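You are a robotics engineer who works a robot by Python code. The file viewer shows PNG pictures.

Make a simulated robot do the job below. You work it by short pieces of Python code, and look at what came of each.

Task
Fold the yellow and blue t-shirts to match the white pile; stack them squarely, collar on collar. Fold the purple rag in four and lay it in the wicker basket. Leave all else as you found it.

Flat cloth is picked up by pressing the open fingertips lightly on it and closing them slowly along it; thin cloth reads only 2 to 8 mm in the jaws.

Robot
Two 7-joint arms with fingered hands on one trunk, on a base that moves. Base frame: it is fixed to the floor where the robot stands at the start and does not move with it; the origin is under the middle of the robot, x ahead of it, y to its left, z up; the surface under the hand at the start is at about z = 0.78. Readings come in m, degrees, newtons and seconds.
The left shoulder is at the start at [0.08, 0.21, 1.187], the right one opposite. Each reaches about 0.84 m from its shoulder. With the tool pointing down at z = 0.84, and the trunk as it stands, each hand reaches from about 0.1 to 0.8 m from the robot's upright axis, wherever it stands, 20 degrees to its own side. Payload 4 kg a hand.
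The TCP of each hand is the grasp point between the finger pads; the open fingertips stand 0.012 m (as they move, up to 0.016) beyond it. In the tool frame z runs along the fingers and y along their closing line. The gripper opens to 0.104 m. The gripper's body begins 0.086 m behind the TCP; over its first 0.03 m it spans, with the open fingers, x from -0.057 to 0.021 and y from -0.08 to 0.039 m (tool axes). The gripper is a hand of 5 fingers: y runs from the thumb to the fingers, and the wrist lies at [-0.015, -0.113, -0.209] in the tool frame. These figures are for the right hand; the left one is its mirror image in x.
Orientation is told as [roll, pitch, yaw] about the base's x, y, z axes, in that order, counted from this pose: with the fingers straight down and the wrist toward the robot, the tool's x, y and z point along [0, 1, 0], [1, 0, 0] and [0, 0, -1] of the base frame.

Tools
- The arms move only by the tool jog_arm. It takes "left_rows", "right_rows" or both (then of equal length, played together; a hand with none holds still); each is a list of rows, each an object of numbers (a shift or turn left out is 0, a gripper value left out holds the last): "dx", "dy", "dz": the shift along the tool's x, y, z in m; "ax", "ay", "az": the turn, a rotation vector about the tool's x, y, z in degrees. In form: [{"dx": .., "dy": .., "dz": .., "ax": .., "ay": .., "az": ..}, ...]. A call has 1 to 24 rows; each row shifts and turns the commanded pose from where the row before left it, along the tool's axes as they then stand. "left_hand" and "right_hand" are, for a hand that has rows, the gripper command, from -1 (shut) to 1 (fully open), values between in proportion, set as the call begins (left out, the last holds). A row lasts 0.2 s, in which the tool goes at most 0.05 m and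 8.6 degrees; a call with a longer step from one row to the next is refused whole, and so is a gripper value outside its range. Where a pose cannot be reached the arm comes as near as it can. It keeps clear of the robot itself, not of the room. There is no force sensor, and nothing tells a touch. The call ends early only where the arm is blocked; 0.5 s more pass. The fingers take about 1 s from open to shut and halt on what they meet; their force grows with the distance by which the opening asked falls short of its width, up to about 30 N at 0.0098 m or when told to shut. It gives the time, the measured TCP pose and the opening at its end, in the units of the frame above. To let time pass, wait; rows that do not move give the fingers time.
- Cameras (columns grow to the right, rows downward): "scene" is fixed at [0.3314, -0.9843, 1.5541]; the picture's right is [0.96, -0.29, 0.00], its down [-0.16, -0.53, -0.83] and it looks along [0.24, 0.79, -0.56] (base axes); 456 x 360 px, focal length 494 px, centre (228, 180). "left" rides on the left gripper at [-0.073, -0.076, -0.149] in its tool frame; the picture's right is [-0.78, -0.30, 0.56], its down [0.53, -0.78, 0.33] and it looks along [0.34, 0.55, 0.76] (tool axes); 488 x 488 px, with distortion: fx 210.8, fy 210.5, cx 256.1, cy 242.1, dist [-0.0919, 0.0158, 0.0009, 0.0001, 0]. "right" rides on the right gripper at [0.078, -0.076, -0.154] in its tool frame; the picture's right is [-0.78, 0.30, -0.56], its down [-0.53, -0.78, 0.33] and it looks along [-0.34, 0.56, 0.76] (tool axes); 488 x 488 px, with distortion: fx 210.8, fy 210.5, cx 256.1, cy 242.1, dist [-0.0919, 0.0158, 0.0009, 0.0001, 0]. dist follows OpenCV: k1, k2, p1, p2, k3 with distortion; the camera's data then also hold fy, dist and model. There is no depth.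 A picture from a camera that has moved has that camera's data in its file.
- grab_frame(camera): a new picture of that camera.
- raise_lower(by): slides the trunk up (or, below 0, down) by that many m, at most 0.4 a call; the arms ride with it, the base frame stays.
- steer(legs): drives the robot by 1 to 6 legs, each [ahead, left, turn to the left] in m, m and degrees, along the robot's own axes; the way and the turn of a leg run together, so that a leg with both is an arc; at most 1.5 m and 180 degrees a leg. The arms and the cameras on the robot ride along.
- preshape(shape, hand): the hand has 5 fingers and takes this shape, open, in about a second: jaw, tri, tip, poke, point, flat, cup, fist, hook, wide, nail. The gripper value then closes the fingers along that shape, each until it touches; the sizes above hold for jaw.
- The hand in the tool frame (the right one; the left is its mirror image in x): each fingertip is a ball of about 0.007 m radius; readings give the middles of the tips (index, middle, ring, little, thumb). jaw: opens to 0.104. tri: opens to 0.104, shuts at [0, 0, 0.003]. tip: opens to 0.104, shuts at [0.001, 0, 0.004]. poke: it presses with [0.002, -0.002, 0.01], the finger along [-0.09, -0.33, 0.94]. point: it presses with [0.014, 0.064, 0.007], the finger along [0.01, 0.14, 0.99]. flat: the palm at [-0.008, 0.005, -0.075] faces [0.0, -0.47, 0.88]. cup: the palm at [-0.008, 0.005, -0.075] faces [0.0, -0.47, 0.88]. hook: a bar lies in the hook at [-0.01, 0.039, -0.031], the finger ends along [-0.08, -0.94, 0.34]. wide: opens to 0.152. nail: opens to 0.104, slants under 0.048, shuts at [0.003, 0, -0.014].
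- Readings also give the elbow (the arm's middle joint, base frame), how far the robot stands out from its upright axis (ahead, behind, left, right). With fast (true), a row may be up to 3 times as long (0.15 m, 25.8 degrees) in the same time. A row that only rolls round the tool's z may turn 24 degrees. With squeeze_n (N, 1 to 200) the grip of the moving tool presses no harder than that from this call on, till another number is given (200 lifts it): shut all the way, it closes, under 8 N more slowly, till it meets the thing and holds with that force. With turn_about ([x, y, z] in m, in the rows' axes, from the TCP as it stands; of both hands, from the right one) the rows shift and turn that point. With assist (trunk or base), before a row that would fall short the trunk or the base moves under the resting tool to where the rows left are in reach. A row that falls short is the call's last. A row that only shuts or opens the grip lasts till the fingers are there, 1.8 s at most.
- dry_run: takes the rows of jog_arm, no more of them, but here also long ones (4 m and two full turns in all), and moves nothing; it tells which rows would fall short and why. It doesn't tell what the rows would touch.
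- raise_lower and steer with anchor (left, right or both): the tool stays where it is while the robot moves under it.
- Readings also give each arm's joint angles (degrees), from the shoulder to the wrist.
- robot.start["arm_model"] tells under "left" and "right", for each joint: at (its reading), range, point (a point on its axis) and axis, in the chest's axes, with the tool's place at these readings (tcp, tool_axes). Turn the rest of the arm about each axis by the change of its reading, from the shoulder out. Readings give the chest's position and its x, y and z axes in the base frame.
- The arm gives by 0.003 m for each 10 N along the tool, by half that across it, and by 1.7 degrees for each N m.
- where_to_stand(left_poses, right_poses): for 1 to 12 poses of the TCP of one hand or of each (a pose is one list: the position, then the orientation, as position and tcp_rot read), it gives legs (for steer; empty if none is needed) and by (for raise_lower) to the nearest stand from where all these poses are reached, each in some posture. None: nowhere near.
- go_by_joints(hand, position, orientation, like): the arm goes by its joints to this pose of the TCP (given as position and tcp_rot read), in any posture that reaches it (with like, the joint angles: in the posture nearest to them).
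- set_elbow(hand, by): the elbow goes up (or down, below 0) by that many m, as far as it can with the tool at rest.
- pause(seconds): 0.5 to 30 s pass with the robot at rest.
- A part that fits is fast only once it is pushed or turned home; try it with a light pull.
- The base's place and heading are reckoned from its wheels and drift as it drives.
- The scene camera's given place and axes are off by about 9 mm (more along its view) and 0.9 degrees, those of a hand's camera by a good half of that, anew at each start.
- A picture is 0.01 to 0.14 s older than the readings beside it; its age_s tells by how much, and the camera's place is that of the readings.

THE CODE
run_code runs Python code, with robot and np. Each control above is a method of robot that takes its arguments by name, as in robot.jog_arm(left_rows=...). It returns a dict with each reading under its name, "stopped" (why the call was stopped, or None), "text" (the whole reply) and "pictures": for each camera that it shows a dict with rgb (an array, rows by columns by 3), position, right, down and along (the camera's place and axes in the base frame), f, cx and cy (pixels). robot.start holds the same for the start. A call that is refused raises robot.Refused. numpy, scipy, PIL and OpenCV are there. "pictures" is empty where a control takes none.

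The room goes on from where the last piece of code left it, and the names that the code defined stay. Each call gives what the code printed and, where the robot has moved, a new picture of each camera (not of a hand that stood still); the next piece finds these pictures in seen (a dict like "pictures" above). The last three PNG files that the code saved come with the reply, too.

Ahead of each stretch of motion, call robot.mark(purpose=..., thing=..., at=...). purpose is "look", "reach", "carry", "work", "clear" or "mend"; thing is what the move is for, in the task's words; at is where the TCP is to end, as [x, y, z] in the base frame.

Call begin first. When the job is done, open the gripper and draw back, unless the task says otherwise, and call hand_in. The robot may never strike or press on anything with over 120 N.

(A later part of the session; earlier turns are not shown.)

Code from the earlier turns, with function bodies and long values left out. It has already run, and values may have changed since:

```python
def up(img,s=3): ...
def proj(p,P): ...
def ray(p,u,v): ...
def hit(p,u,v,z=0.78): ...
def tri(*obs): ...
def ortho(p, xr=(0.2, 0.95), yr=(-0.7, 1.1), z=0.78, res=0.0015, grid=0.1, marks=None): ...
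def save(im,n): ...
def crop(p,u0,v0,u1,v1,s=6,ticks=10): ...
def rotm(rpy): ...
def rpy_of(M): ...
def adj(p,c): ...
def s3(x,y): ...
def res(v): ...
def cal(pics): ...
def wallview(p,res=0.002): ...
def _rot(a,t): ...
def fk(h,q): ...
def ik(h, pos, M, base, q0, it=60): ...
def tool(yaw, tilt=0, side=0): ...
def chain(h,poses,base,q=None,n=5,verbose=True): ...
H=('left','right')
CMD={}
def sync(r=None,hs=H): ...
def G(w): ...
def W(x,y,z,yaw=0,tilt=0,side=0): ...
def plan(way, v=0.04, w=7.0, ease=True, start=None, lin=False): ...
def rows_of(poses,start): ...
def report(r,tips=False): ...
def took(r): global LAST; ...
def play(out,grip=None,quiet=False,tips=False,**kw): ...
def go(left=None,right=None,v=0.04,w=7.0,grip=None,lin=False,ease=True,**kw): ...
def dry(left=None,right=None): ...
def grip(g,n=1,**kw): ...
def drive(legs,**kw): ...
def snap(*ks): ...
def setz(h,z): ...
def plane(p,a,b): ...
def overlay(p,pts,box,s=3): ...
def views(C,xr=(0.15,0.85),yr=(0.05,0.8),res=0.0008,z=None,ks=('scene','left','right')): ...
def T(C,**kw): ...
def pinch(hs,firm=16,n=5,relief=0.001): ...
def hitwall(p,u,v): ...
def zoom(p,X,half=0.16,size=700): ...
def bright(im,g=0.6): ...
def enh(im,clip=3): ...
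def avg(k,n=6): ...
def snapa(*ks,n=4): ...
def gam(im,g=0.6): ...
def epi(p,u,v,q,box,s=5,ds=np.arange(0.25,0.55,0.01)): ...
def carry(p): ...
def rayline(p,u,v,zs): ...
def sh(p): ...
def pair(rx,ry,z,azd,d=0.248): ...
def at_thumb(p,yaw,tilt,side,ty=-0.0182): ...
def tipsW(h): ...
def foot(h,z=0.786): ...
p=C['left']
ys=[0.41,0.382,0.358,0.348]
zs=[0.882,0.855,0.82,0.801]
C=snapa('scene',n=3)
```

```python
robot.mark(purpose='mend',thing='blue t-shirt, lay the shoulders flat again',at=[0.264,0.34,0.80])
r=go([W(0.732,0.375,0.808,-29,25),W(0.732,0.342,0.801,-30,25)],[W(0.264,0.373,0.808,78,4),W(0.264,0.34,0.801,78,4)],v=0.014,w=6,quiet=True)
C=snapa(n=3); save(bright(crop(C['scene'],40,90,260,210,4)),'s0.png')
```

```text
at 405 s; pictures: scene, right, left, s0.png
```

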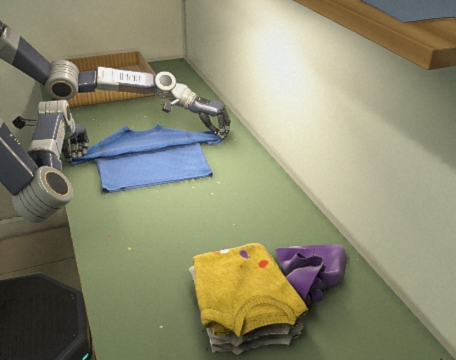

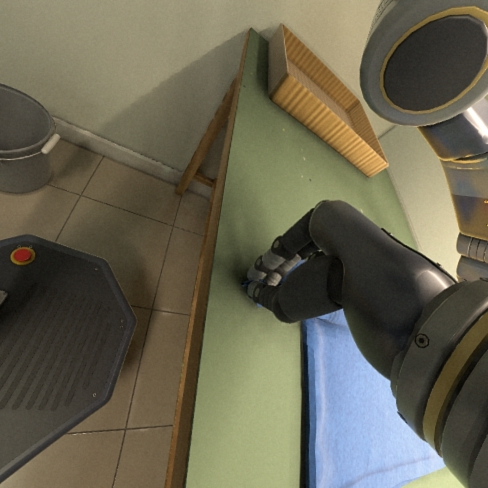

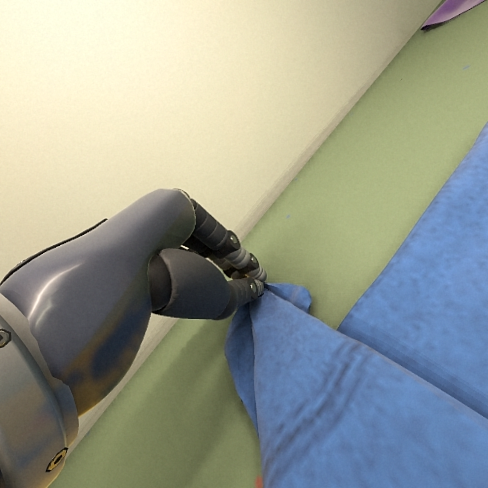

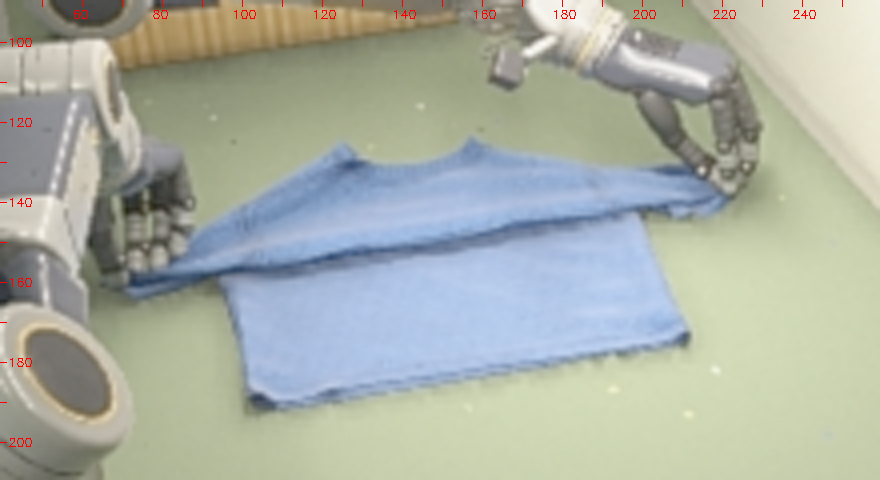

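```python
robot.mark(purpose='clear',thing='blue t-shirt, cuffs',at=[0.262,0.335,0.84])
r=grip({'left':0.024,'right':0.026},n=3,quiet=True)
robot.mark(purpose='reach',thing='blue t-shirt, hem corners',at=[0.355,0.165,0.83])
r=go([W(0.735,0.34,0.835,-30,24),W(0.69,0.26,0.875,-50,16),W(0.617,0.168,0.835,-78,4)],[W(0.262,0.338,0.835,78,4),W(0.30,0.25,0.875,80,2),W(0.356,0.168,0.835,84,0)],v=[0.018,0.035,0.03],w=7,grip={'left':0.034,'right':0.036},tips=True)
C=snapa(n=5)
save(bright(crop(C['scene'],40,90,260,210,4)),'s0.png')
save(bright(ortho(C['right'],xr=(0.27,0.47),yr=(0.08,0.30),z=0.786,res=0.0003,grid=0.02,marks=foot('right'))),'r.png')
save(bright(ortho(C['left'],xr=(0.52,0.72),yr=(0.08,0.30),z=0.786,res=0.0003,grid=0.02,marks=foot('left'))),'l.png')
```

```text
t=410.0 stop=None base=[-0.027, 0.2469, -0.6] chest z=1.1875
 l pos=[0.617, 0.1675, 0.8351] rot=[0.1, -4.0, -78.0] open=0.0322 err_mm=[ 0.  -0.5  0.1] 0.1deg elb=[0.324, 0.412, 1.055] q=[-10, 67, -31, 19, 67, -64, -68]
   tips=[[-0.0066, 0.0243, 0.0042], [0.0109, 0.0241, 0.0045], [0.0271, 0.0255, 0.0009], [0.0431, 0.0276, -0.0119], [0.0, -0.026, 0.0029]] z=[0.8326 0.8323 0.836  0.849  0.8304]
 r pos=[0.3574, 0.1669, 0.8347] rot=[-0.1, 0.0, 84.1] open=0.0355 err_mm=[ 1.4 -1.1 -0.3] 0.1deg elb=[0.179, -0.189, 1.032] q=[55, 58, -98, 104, 80, -60, -40]
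   tips=[[0.0065, 0.0245, 0.0041], [-0.0108, 0.0252, 0.0041], [-0.0285, 0.0258, 0.0002], [-0.0423, 0.0279, -0.0123], [-0.0004, -0.0255, 0.0026]] z=[0.8306 0.8306 0.8345 0.8471 0.8321]
at 410 s; pictures: scene, right, left, s0.png, r.png, l.png
```

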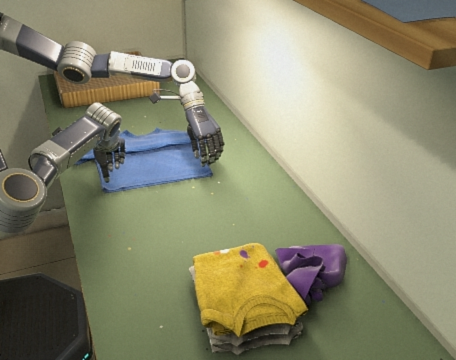

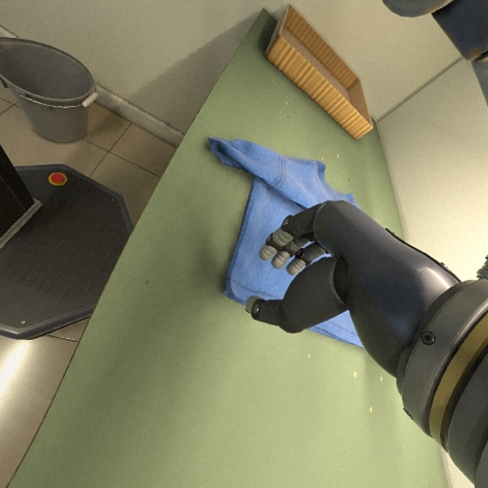

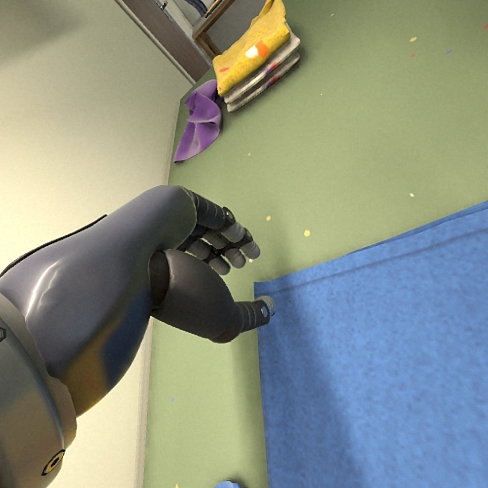

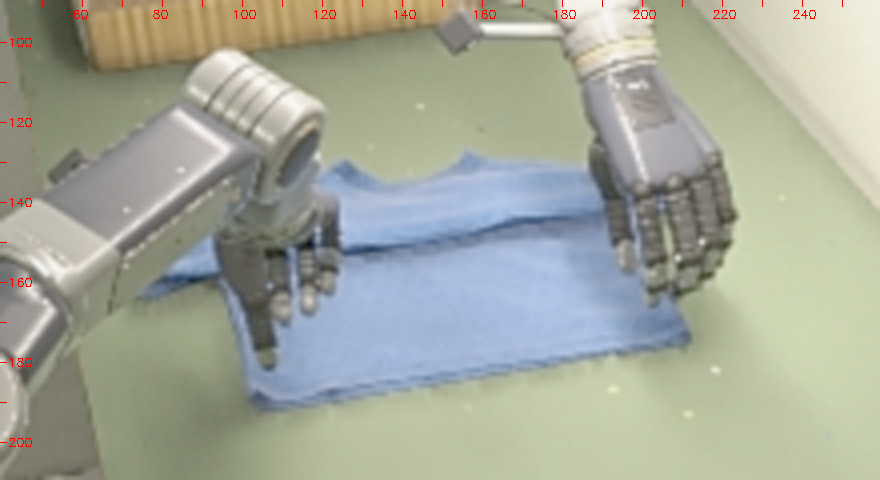

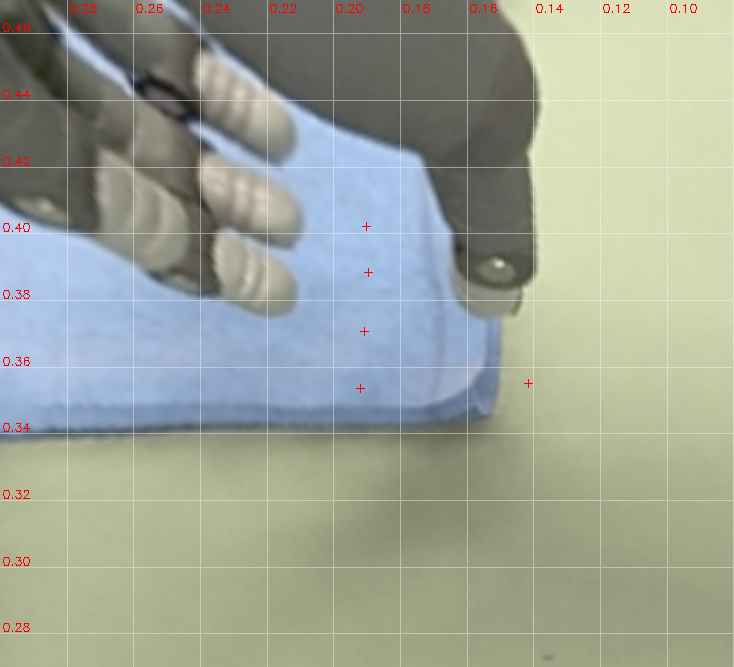

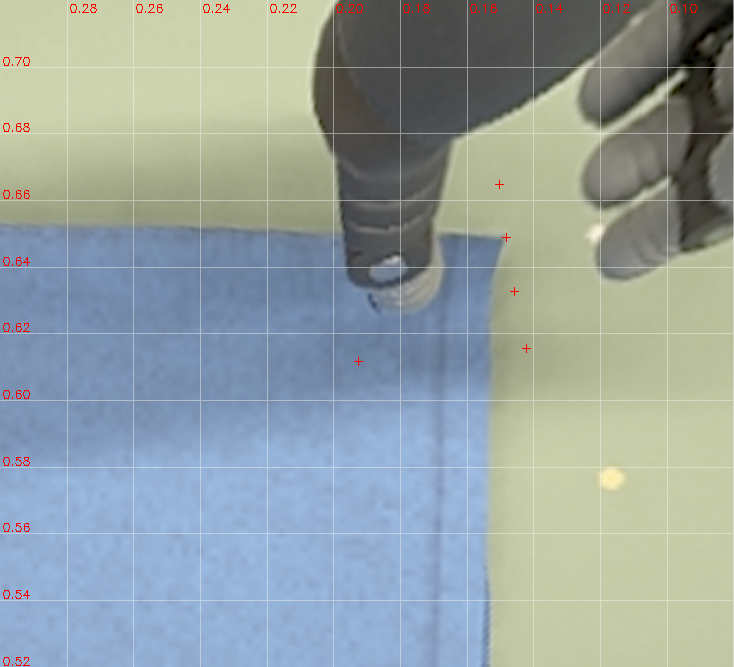

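```python
r=go([W(0.620,0.161,0.7915,-64,2,2)],[W(0.362,0.160,0.7912,86,1)],v=0.016,w=6,tips=True)
r=play({h:[CMD[h]]*7 for h in H},{'left':0,'right':0},squeeze_n=7.5,tips=True)
robot.mark(purpose='work',thing='blue t-shirt, pull the hem to take out the slack',at=[0.362,0.04,0.80])
r=go([W(0.621,0.145,0.815,-62,8,2)],[W(0.361,0.144,0.815,85,3)],v=0.012,tips=True,squeeze_n=10)
C=snapa(n=3)
save(bright(crop(C['scene'],60,100,260,220,5)),'s.png'); save(bright(crop(C['right'],170,200,330,360,4)),'r.png'); save(bright(crop(C['left'],200,200,360,360,4)),'l.png')
```

```text
t=411.4 stop=None base=[-0.027, 0.2469, -0.6] chest z=1.1869
 l pos=[0.6202, 0.1599, 0.7931] rot=[2.1, -2.0, -63.9] open=0.0329 err_mm=[ 0.2 -1.1  1.6] 0.1deg elb=[0.308, 0.414, 1.025] q=[-11, 60, -35, 25, 58, -52, -50]
   tips=[[-0.0066, 0.0243, 0.0042], [0.0109, 0.0241, 0.0045], [0.0271, 0.0255, 0.0009], [0.0431, 0.0276, -0.0119], [0.0003, -0.0257, 0.0033]] z=[0.7895 0.7898 0.7941 0.8075 0.7889]
 r pos=[0.3624, 0.1601, 0.7921] rot=[0.1, -1.2, 86.0] open=0.0359 err_mm=[0.4 0.1 0.9] 0.2deg elb=[0.169, -0.183, 1.016] q=[56, 54, -102, 97, 82, -57, -50]
   tips=[[0.0065, 0.0245, 0.0041], [-0.0106, 0.025, 0.0033], [-0.0285, 0.0258, 0.0002], [-0.0423, 0.0279, -0.0123], [-0.0004, -0.0255, 0.0026]] z=[0.7885 0.7893 0.7924 0.8049 0.789 ]
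t=413.9 stop=None base=[-0.027, 0.2469, -0.6] chest z=1.1868
 l pos=[0.6191, 0.1608, 0.7921] rot=[2.0, -2.0, -64.1] open=0.0004 err_mm=[-0.9 -0.2  0.6] 0.1deg elb=[0.307, 0.415, 1.024] q=[-11, 60, -35, 26, 58, -52, -50]
   tips=[[-0.0057, 0.0001, 0.0034], [0.0112, 0.0006, 0.003], [0.0274, 0.0002, 0.0005], [0.0436, 0.0021, -0.0128], [0.0001, -0.0137, 0.0021]] z=[0.7885 0.7895 0.7926 0.8065 0.7895]
 r pos=[0.3627, 0.1619, 0.7939] rot=[-0.1, -1.4, 86.0] open=0.0 err_mm=[0.7 1.9 2.7] 0.4deg elb=[0.169, -0.183, 1.016] q=[56, 54, -102, 97, 82, -57, -50]
   tips=[[0.0059, 0.0093, 0.0035], [-0.011, 0.0042, 0.0051], [-0.0277, -0.0004, -0.0001], [-0.0418, 0.0007, -0.0124], [0.0008, -0.0056, 0.0043]] z=[0.7906 0.7889 0.794  0.8064 0.7895]
t=415.2 stop=None base=[-0.027, 0.2469, -0.6] chest z=1.1869
 l pos=[0.6206, 0.1445, 0.8145] rot=[2.2, -7.9, -62.3] open=0.0 err_mm=[-0.4 -0.5 -0.5] 0.4deg elb=[0.3, 0.4281, 1.011] q=[-8, 57, -37, 34, 59, -49, -46]
   tips=[[-0.007, 0.0, 0.0034], [0.0107, -0.0013, 0.0039], [0.0274, 0.0002, 0.0005], [0.0436, 0.0021, -0.0128], [0.0, -0.0127, 0.0024]] z=[0.8109 0.8109 0.8151 0.8291 0.8104]
 r pos=[0.3618, 0.1431, 0.8151] rot=[0.0, -3.1, 85.3] open=0.0 err_mm=[ 0.8 -0.9  0.1] 0.3deg elb=[0.153, -0.195, 1.022] q=[61, 56, -100, 100, 85, -60, -52]
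   tips=[[0.0065, 0.0088, 0.0051], [-0.0107, 0.001, 0.0045], [-0.0277, -0.0004, -0.0001], [-0.0418, 0.0007, -0.0124], [0.0014, -0.0041, 0.0032]] z=[0.8105 0.8107 0.8152 0.8275 0.8117]
at 416 s; pictures: scene, right, left, s.png, r.png, l.png
```

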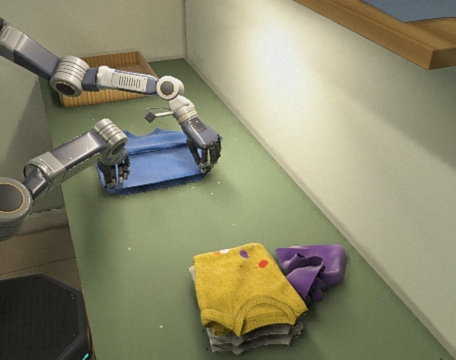

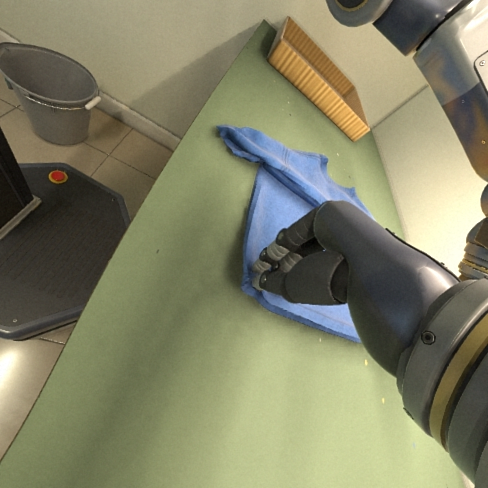

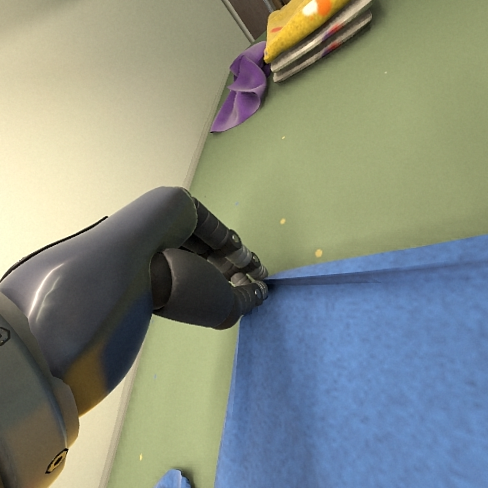

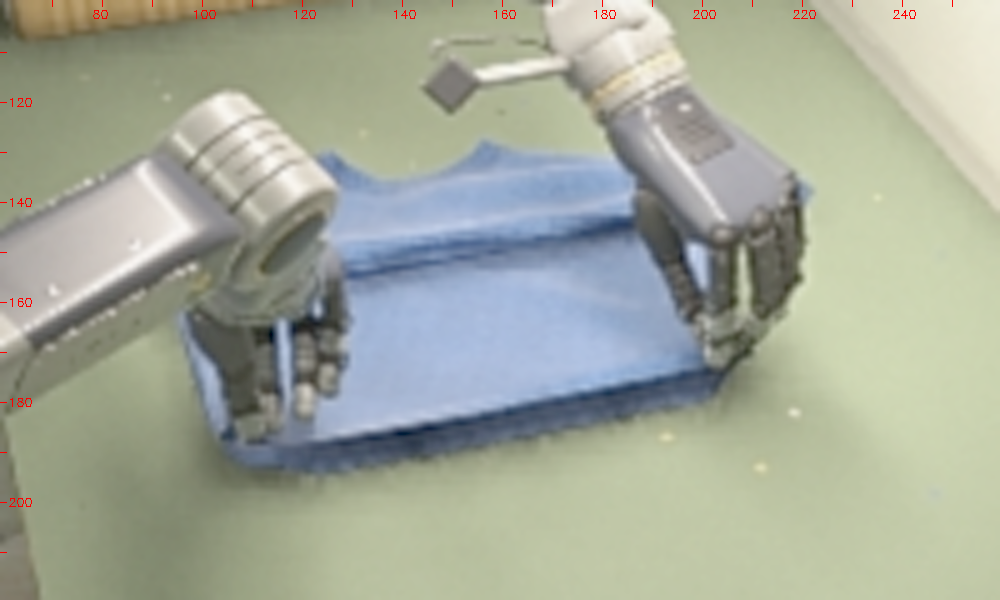

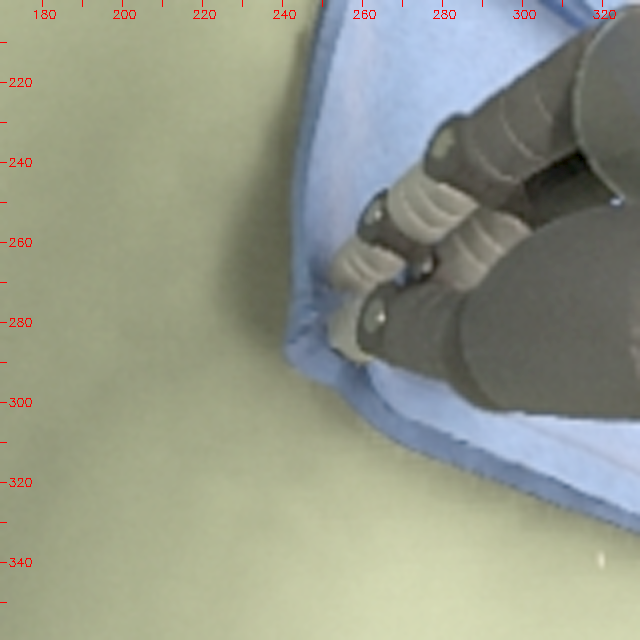

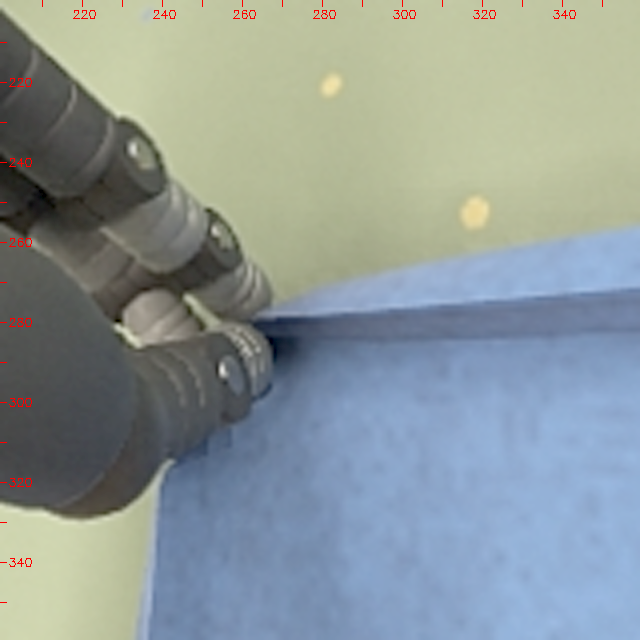

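```python
r=go([W(0.622,0.09,0.825,-56,18,3),W(0.622,0.035,0.812,-52,26,4)],[W(0.36,0.089,0.825,80,3),W(0.36,0.034,0.812,74,4)],v=0.016,tips=True)
C=snapa(n=4)
save(bright(crop(C['scene'],50,100,270,240,4)),'s.png'); save(bright(crop(C['right'],130,60,400,330,3)),'r.png'); save(bright(crop(C['left'],200,200,488,488,3)),'l.png')
```

```text
t=417.7 stop=None base=[-0.027, 0.2469, -0.6] chest z=1.1884
 l pos=[0.6222, 0.0346, 0.8108] rot=[4.4, -25.9, -52.3] open=0.0 err_mm=[ 0.2 -0.4 -1.2] 0.4deg elb=[0.273, 0.381, 0.992] q=[-21, 52, -34, 31, 56, -18, -37]
   tips=[[-0.0054, 0.0013, 0.0041], [0.0125, -0.0008, 0.003], [0.0274, 0.0002, 0.0005], [0.0436, 0.0021, -0.0128], [0.001, -0.0104, 0.0016]] z=[0.8073 0.8086 0.8123 0.8262 0.8049]
 r pos=[0.3614, 0.0337, 0.8111] rot=[0.2, -4.1, 74.0] open=0.0 err_mm=[ 1.4 -0.3 -0.9] 0.2deg elb=[0.067, -0.22, 1.029] q=[81, 57, -102, 99, 92, -62, -63]
   tips=[[0.0065, 0.0088, 0.0051], [-0.0106, -0.0003, 0.0044], [-0.0277, -0.0004, -0.0001], [-0.0418, 0.0007, -0.0124], [0.0014, -0.0041, 0.0032]] z=[0.8067 0.8067 0.8111 0.8234 0.8076]
at 418 s; pictures: scene, right, left, s.png, r.png, l.png
```

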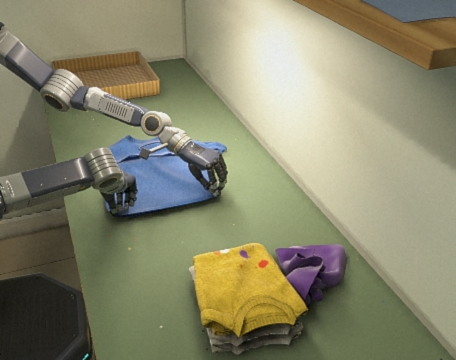

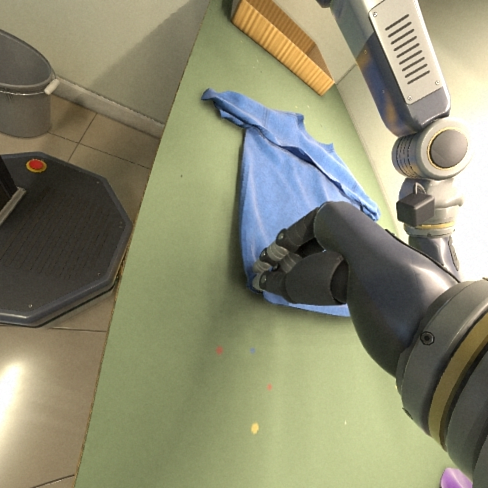

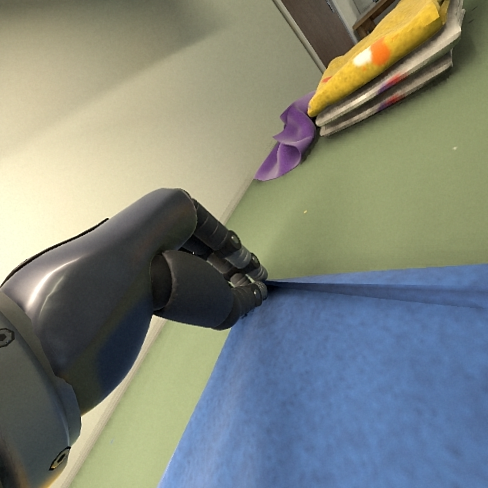

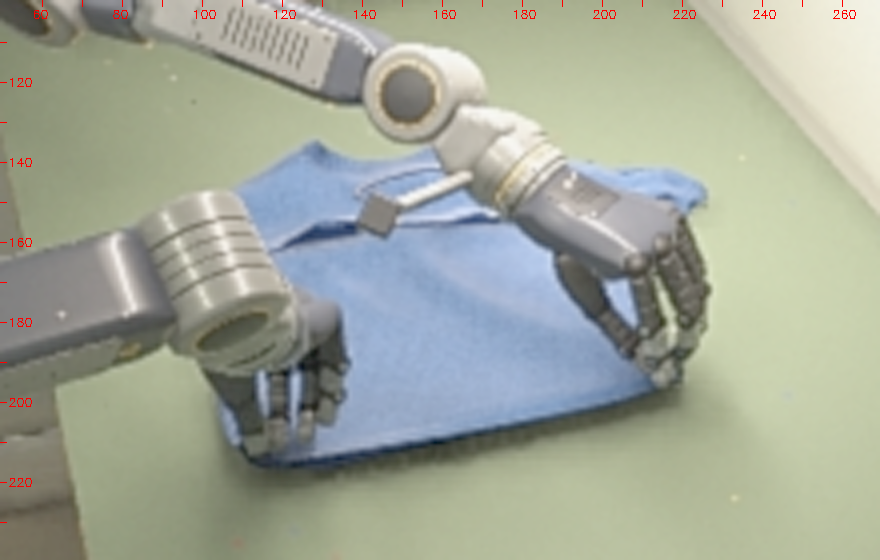

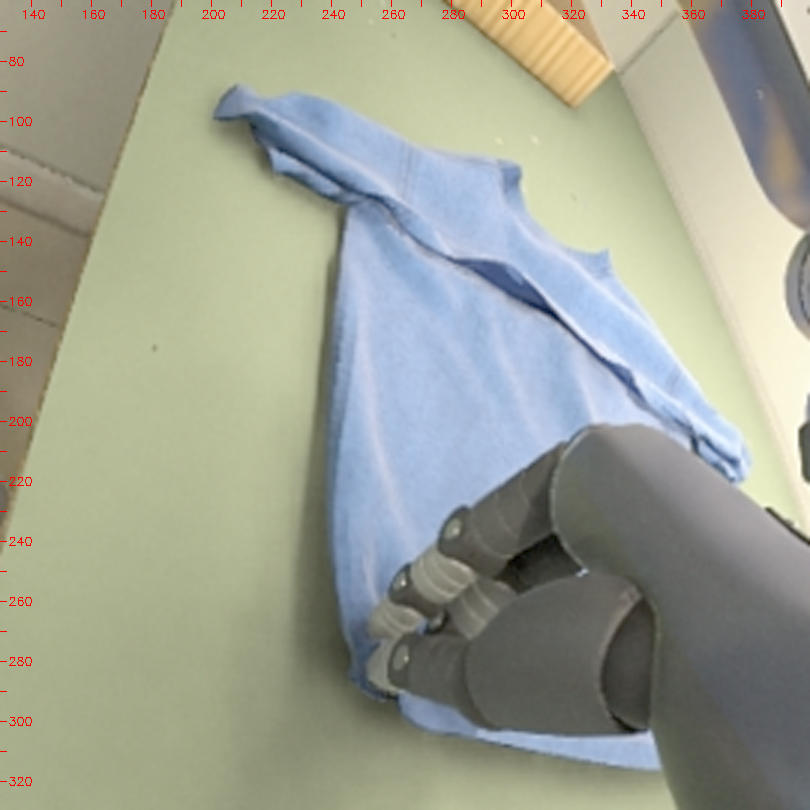

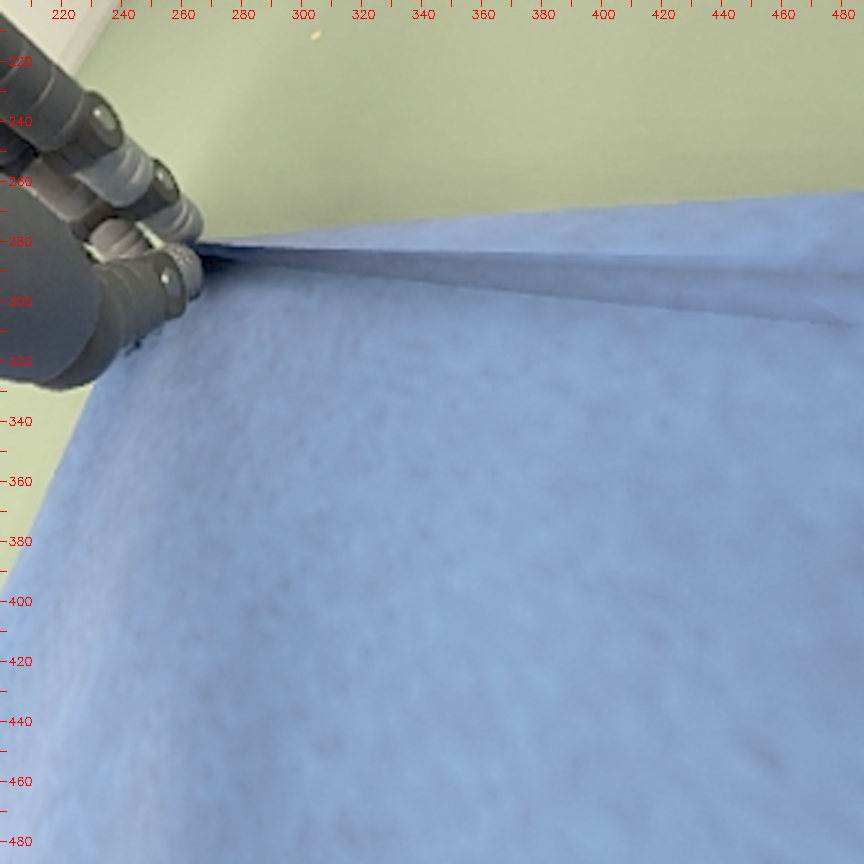

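```python
r=go([W(0.623,0.028,0.800,-52,26,4)],[W(0.359,0.027,0.799,74,4)],v=0.012,quiet=True)
robot.mark(purpose='clear',thing='blue t-shirt, hem',at=[0.359,0.02,0.84])
r=grip({'left':0.022,'right':0.024},n=3,quiet=True)
robot.mark(purpose='reach',thing='blue t-shirt, shoulders',at=[0.41,0.37,0.86])
r=go([W(0.625,0.02,0.83,-52,24,4),W(0.61,0.16,0.90,-55,14,2),W(0.575,0.38,0.875,-62,4,0)],[W(0.358,0.018,0.83,74,4),W(0.375,0.16,0.90,72,4),W(0.41,0.36,0.875,72,0)],v=[0.018,0.04,0.04],w=7,grip={'left':0.034,'right':0.036},tips=True)
C=snapa(n=6)
views(C,xr=(0.2,0.8),yr=(-0.04,0.52),res=0.0007)
```

```text
t=424.1 stop=None base=[-0.027, 0.2469, -0.6] chest z=1.1883
 l pos=[0.5745, 0.379, 0.8748] rot=[0.1, -4.2, -62.0] open=0.0355 err_mm=[-0.5 -1.  -0.2] 0.2deg elb=[0.246, 0.551, 0.975] q=[25, 48, -35, 66, 58, -80, -51]
   tips=[[-0.0058, 0.0242, 0.0036], [0.0107, 0.0239, 0.0046], [0.0289, 0.0253, 0.0005], [0.043, 0.0279, -0.0124], [-0.0002, -0.0246, 0.0038]] z=[0.873  0.872  0.8762 0.8893 0.8692]
 r pos=[0.4106, 0.361, 0.8751] rot=[0.1, 0.0, 72.2] open=0.0366 err_mm=[0.6 1.  0.1] 0.2deg elb=[0.316, -0.044, 1.069] q=[12, 67, -87, 86, 66, -54, 1]
   tips=[[0.0064, 0.025, 0.0037], [-0.0109, 0.025, 0.0039], [-0.0284, 0.0258, -0.0002], [-0.0427, 0.0285, -0.0118], [-0.0003, -0.0261, 0.0027]] z=[0.8714 0.8712 0.8753 0.8868 0.8724]
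at 424 s; pictures: scene, right, left, v_scene.png, v_left.png, v_right.png
```

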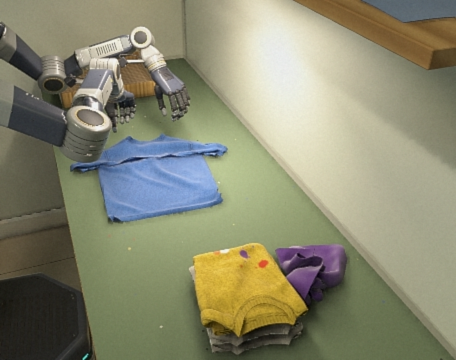

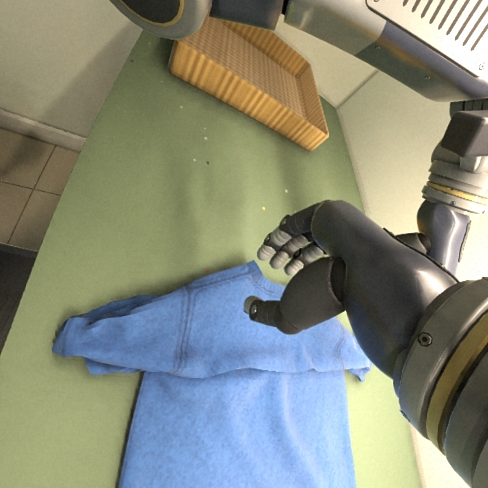

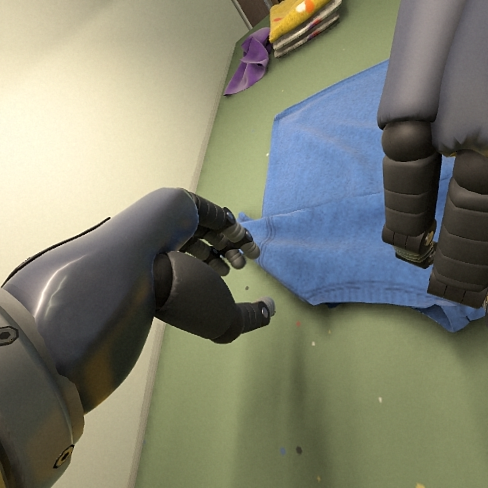

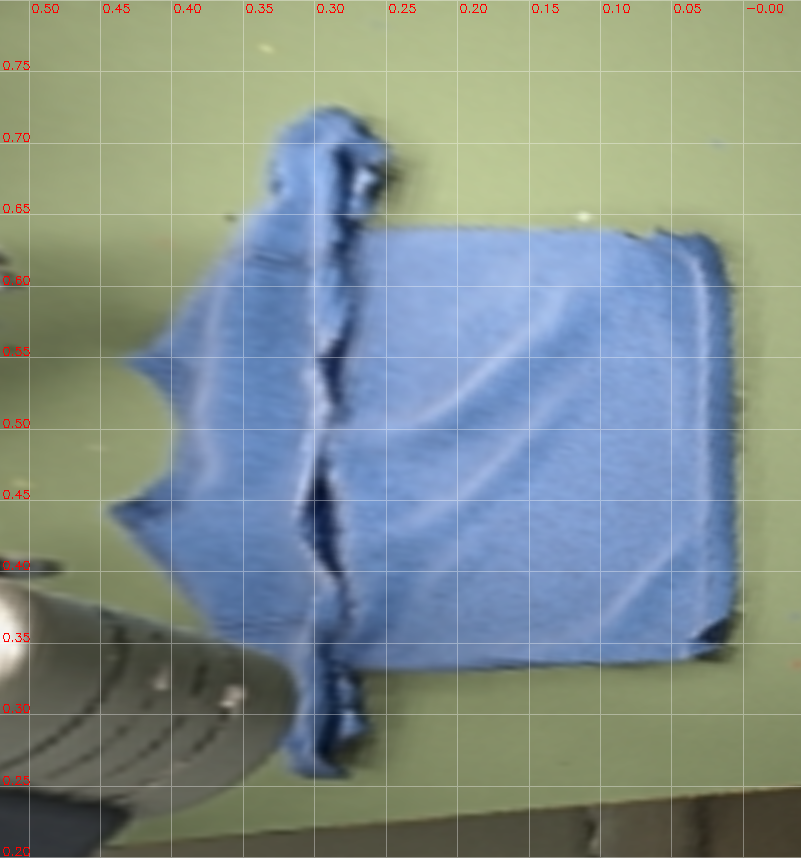

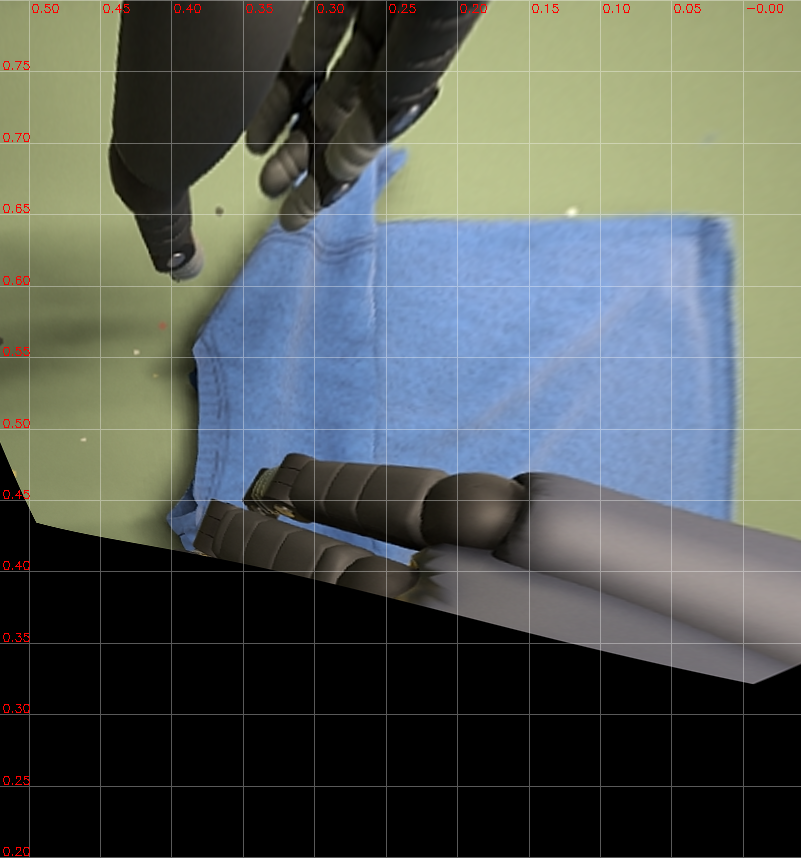

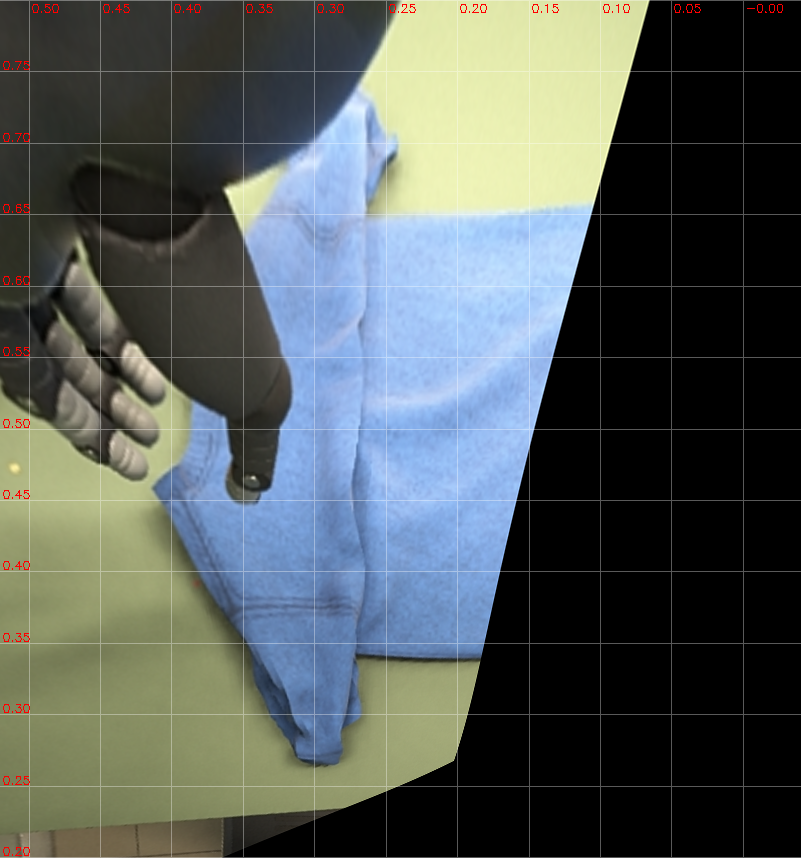

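```python
save(enh(bright(crop(C['scene'],60,120,240,180,6)),2),'s.png'); save(enh(bright(crop(C['right'],40,240,300,400,4)),2),'r.png'); save(enh(bright(crop(C['left'],230,200,488,350,4)),2),'l.png')
print(T(C,r=(253,262),s=(129,133)),T(C,l=(313,304),s=(162,134)),T(C,l=(452,332),r=(253,262)))
```

```text
(array([0.4399, 0.3972, 0.8188]), [0.0015, 0.0015]) (array([0.5442, 0.3879, 0.8082]), [0.0026, 0.0026]) (array([0.4422, 0.4028, 0.8096]), [0.003, 0.003])
at 424 s; pictures: s.png, r.png, l.png
```

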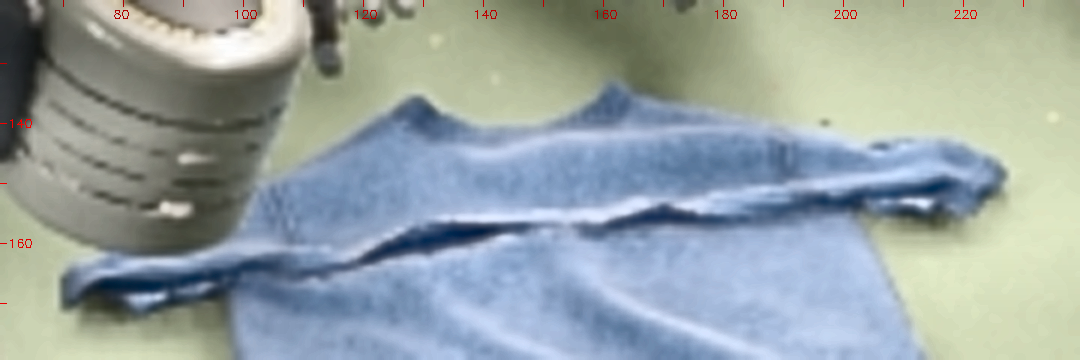

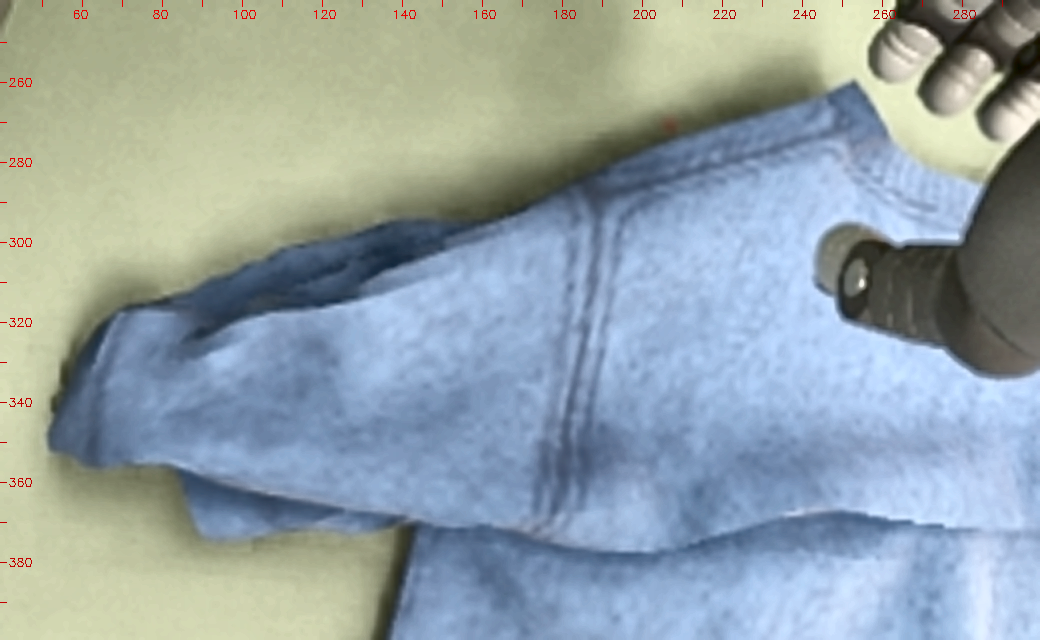

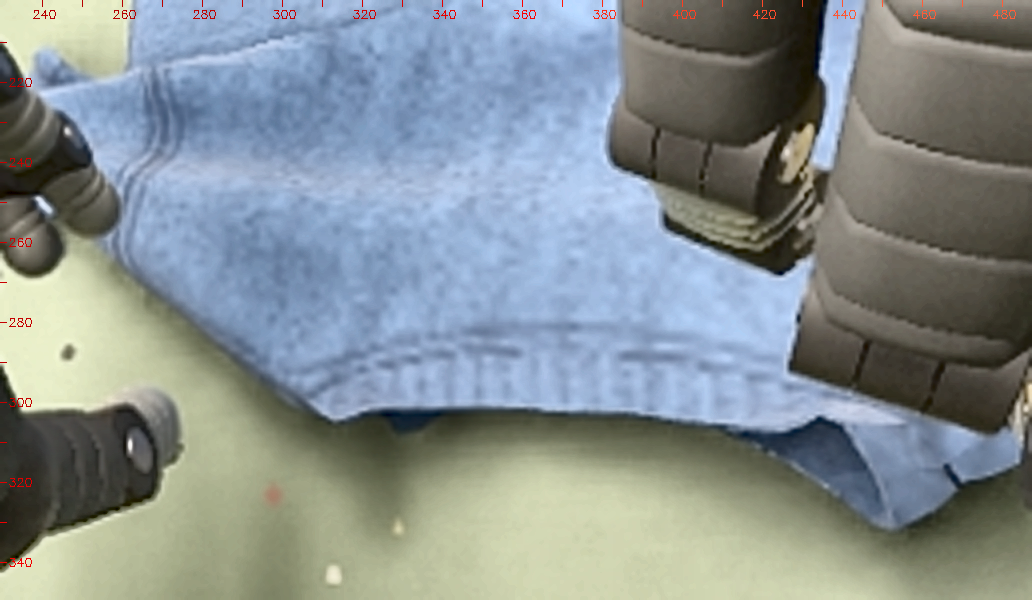

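```python
r=go([W(0.586,0.366,0.83,-82,0),W(0.587,0.364,0.7918,-88,0)],[W(0.397,0.368,0.83,88,0),W(0.396,0.369,0.7918,94,0)],v=[0.025,0.015],w=7,tips=True,grip={'left':0.038,'right':0.038})
r=play({h:[CMD[h]]*7 for h in H},{'left':0,'right':0},squeeze_n=7.5,tips=True)
robot.mark(purpose='work',thing='blue t-shirt, draw the shoulders out',at=[0.392,0.43,0.80])
r=go([W(0.589,0.385,0.812,-86,2)],[W(0.394,0.388,0.812,93,0)],v=0.012,tips=True,squeeze_n=10)
C=snapa(n=3)
save(bright(crop(C['scene'],60,100,260,230,5)),'s.png'); save(bright(crop(C['right'],100,200,400,488,3)),'r.png'); save(bright(crop(C['left'],180,150,488,400,3)),'l.png')
```

```text
t=426.0 stop=None base=[-0.027, 0.2469, -0.6] chest z=1.1875
 l pos=[0.587, 0.3627, 0.7937] rot=[-0.1, -0.3, -88.1] open=0.0389 err_mm=[ 0.  -1.3  1.9] 0.3deg elb=[0.298, 0.516, 1.017] q=[12, 59, -35, 30, 67, -81, -88]
   tips=[[-0.0059, 0.0257, 0.0029], [0.0112, 0.0268, 0.0039], [0.0285, 0.0256, -0.0002], [0.0437, 0.029, -0.0121], [0.0003, -0.0269, 0.0027]] z=[0.7909 0.7899 0.794  0.8059 0.7909]
 r pos=[0.3964, 0.3699, 0.7927] rot=[-0.1, 0.1, 94.2] open=0.0385 err_mm=[0.4 0.9 0.9] 0.2deg elb=[0.305, -0.02, 1.034] q=[7, 59, -88, 71, 82, -51, -39]
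   tips=[[0.0066, 0.0262, 0.0043], [-0.0109, 0.0257, 0.0033], [-0.0284, 0.0258, -0.0002], [-0.0427, 0.0285, -0.0118], [-0.0001, -0.0267, 0.0029]] z=[0.7883 0.7894 0.7929 0.8045 0.7898]
t=428.8 stop=None base=[-0.027, 0.2469, -0.6] chest z=1.1874
 l pos=[0.5877, 0.3619, 0.7938] rot=[0.3, 0.0, -88.3] open=0.0 err_mm=[ 0.7 -2.1  2. ] 0.4deg elb=[0.298, 0.515, 1.017] q=[12, 59, -36, 30, 67, -81, -88]
   tips=[[-0.0059, 0.0017, 0.0036], [0.011, 0.0017, 0.005], [0.0286, 0.0001, -0.0005], [0.0429, 0.0023, -0.0122], [0.0003, -0.0082, 0.0043]] z=[0.7902 0.7889 0.7944 0.8062 0.7895]
 r pos=[0.3968, 0.3692, 0.7933] rot=[-0.1, 0.1, 94.1] open=0.0 err_mm=[0.8 0.2 1.5] 0.2deg elb=[0.305, -0.02, 1.034] q=[7, 60, -88, 71, 82, -51, -39]
   tips=[[0.0065, 0.0022, 0.0046], [-0.0116, 0.0004, 0.0047], [-0.0272, 0.0005, 0.0001], [-0.0435, 0.0024, -0.0123], [0.0001, -0.014, 0.0034]] z=[0.7887 0.7886 0.7932 0.8057 0.7899]
t=430.7 stop=None base=[-0.027, 0.2469, -0.6] chest z=1.1877
 l pos=[0.5891, 0.3844, 0.8117] rot=[-0.1, -1.8, -86.1] open=0.0 err_mm=[ 0.1 -0.6 -0.3] 0.2deg elb=[0.294, 0.533, 1.019] q=[17, 59, -37, 34, 70, -83, -86]
   tips=[[-0.0047, 0.0021, 0.0035], [0.0112, -0.0007, 0.0046], [0.0286, 0.0001, -0.0005], [0.0429, 0.0023, -0.0122], [0.0006, -0.0079, 0.0032]] z=[0.8083 0.8071 0.8122 0.8239 0.8083]
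 r pos=[0.3948, 0.388, 0.8117] rot=[0.1, 0.1, 93.2] open=0.0 err_mm=[ 0.8  0.  -0.3] 0.2deg elb=[0.312, -0.007, 1.044] q=[4, 62, -86, 71, 81, -52, -34]
   tips=[[0.0051, 0.0012, 0.0039], [-0.0116, 0.0004, 0.0047], [-0.0272, 0.0005, 0.0001], [-0.0435, 0.0024, -0.0123], [0.0002, -0.0126, 0.0026]] z=[0.8078 0.807  0.8116 0.8239 0.8091]
at 431 s; pictures: scene, right, left, s.png, r.png, l.png
```

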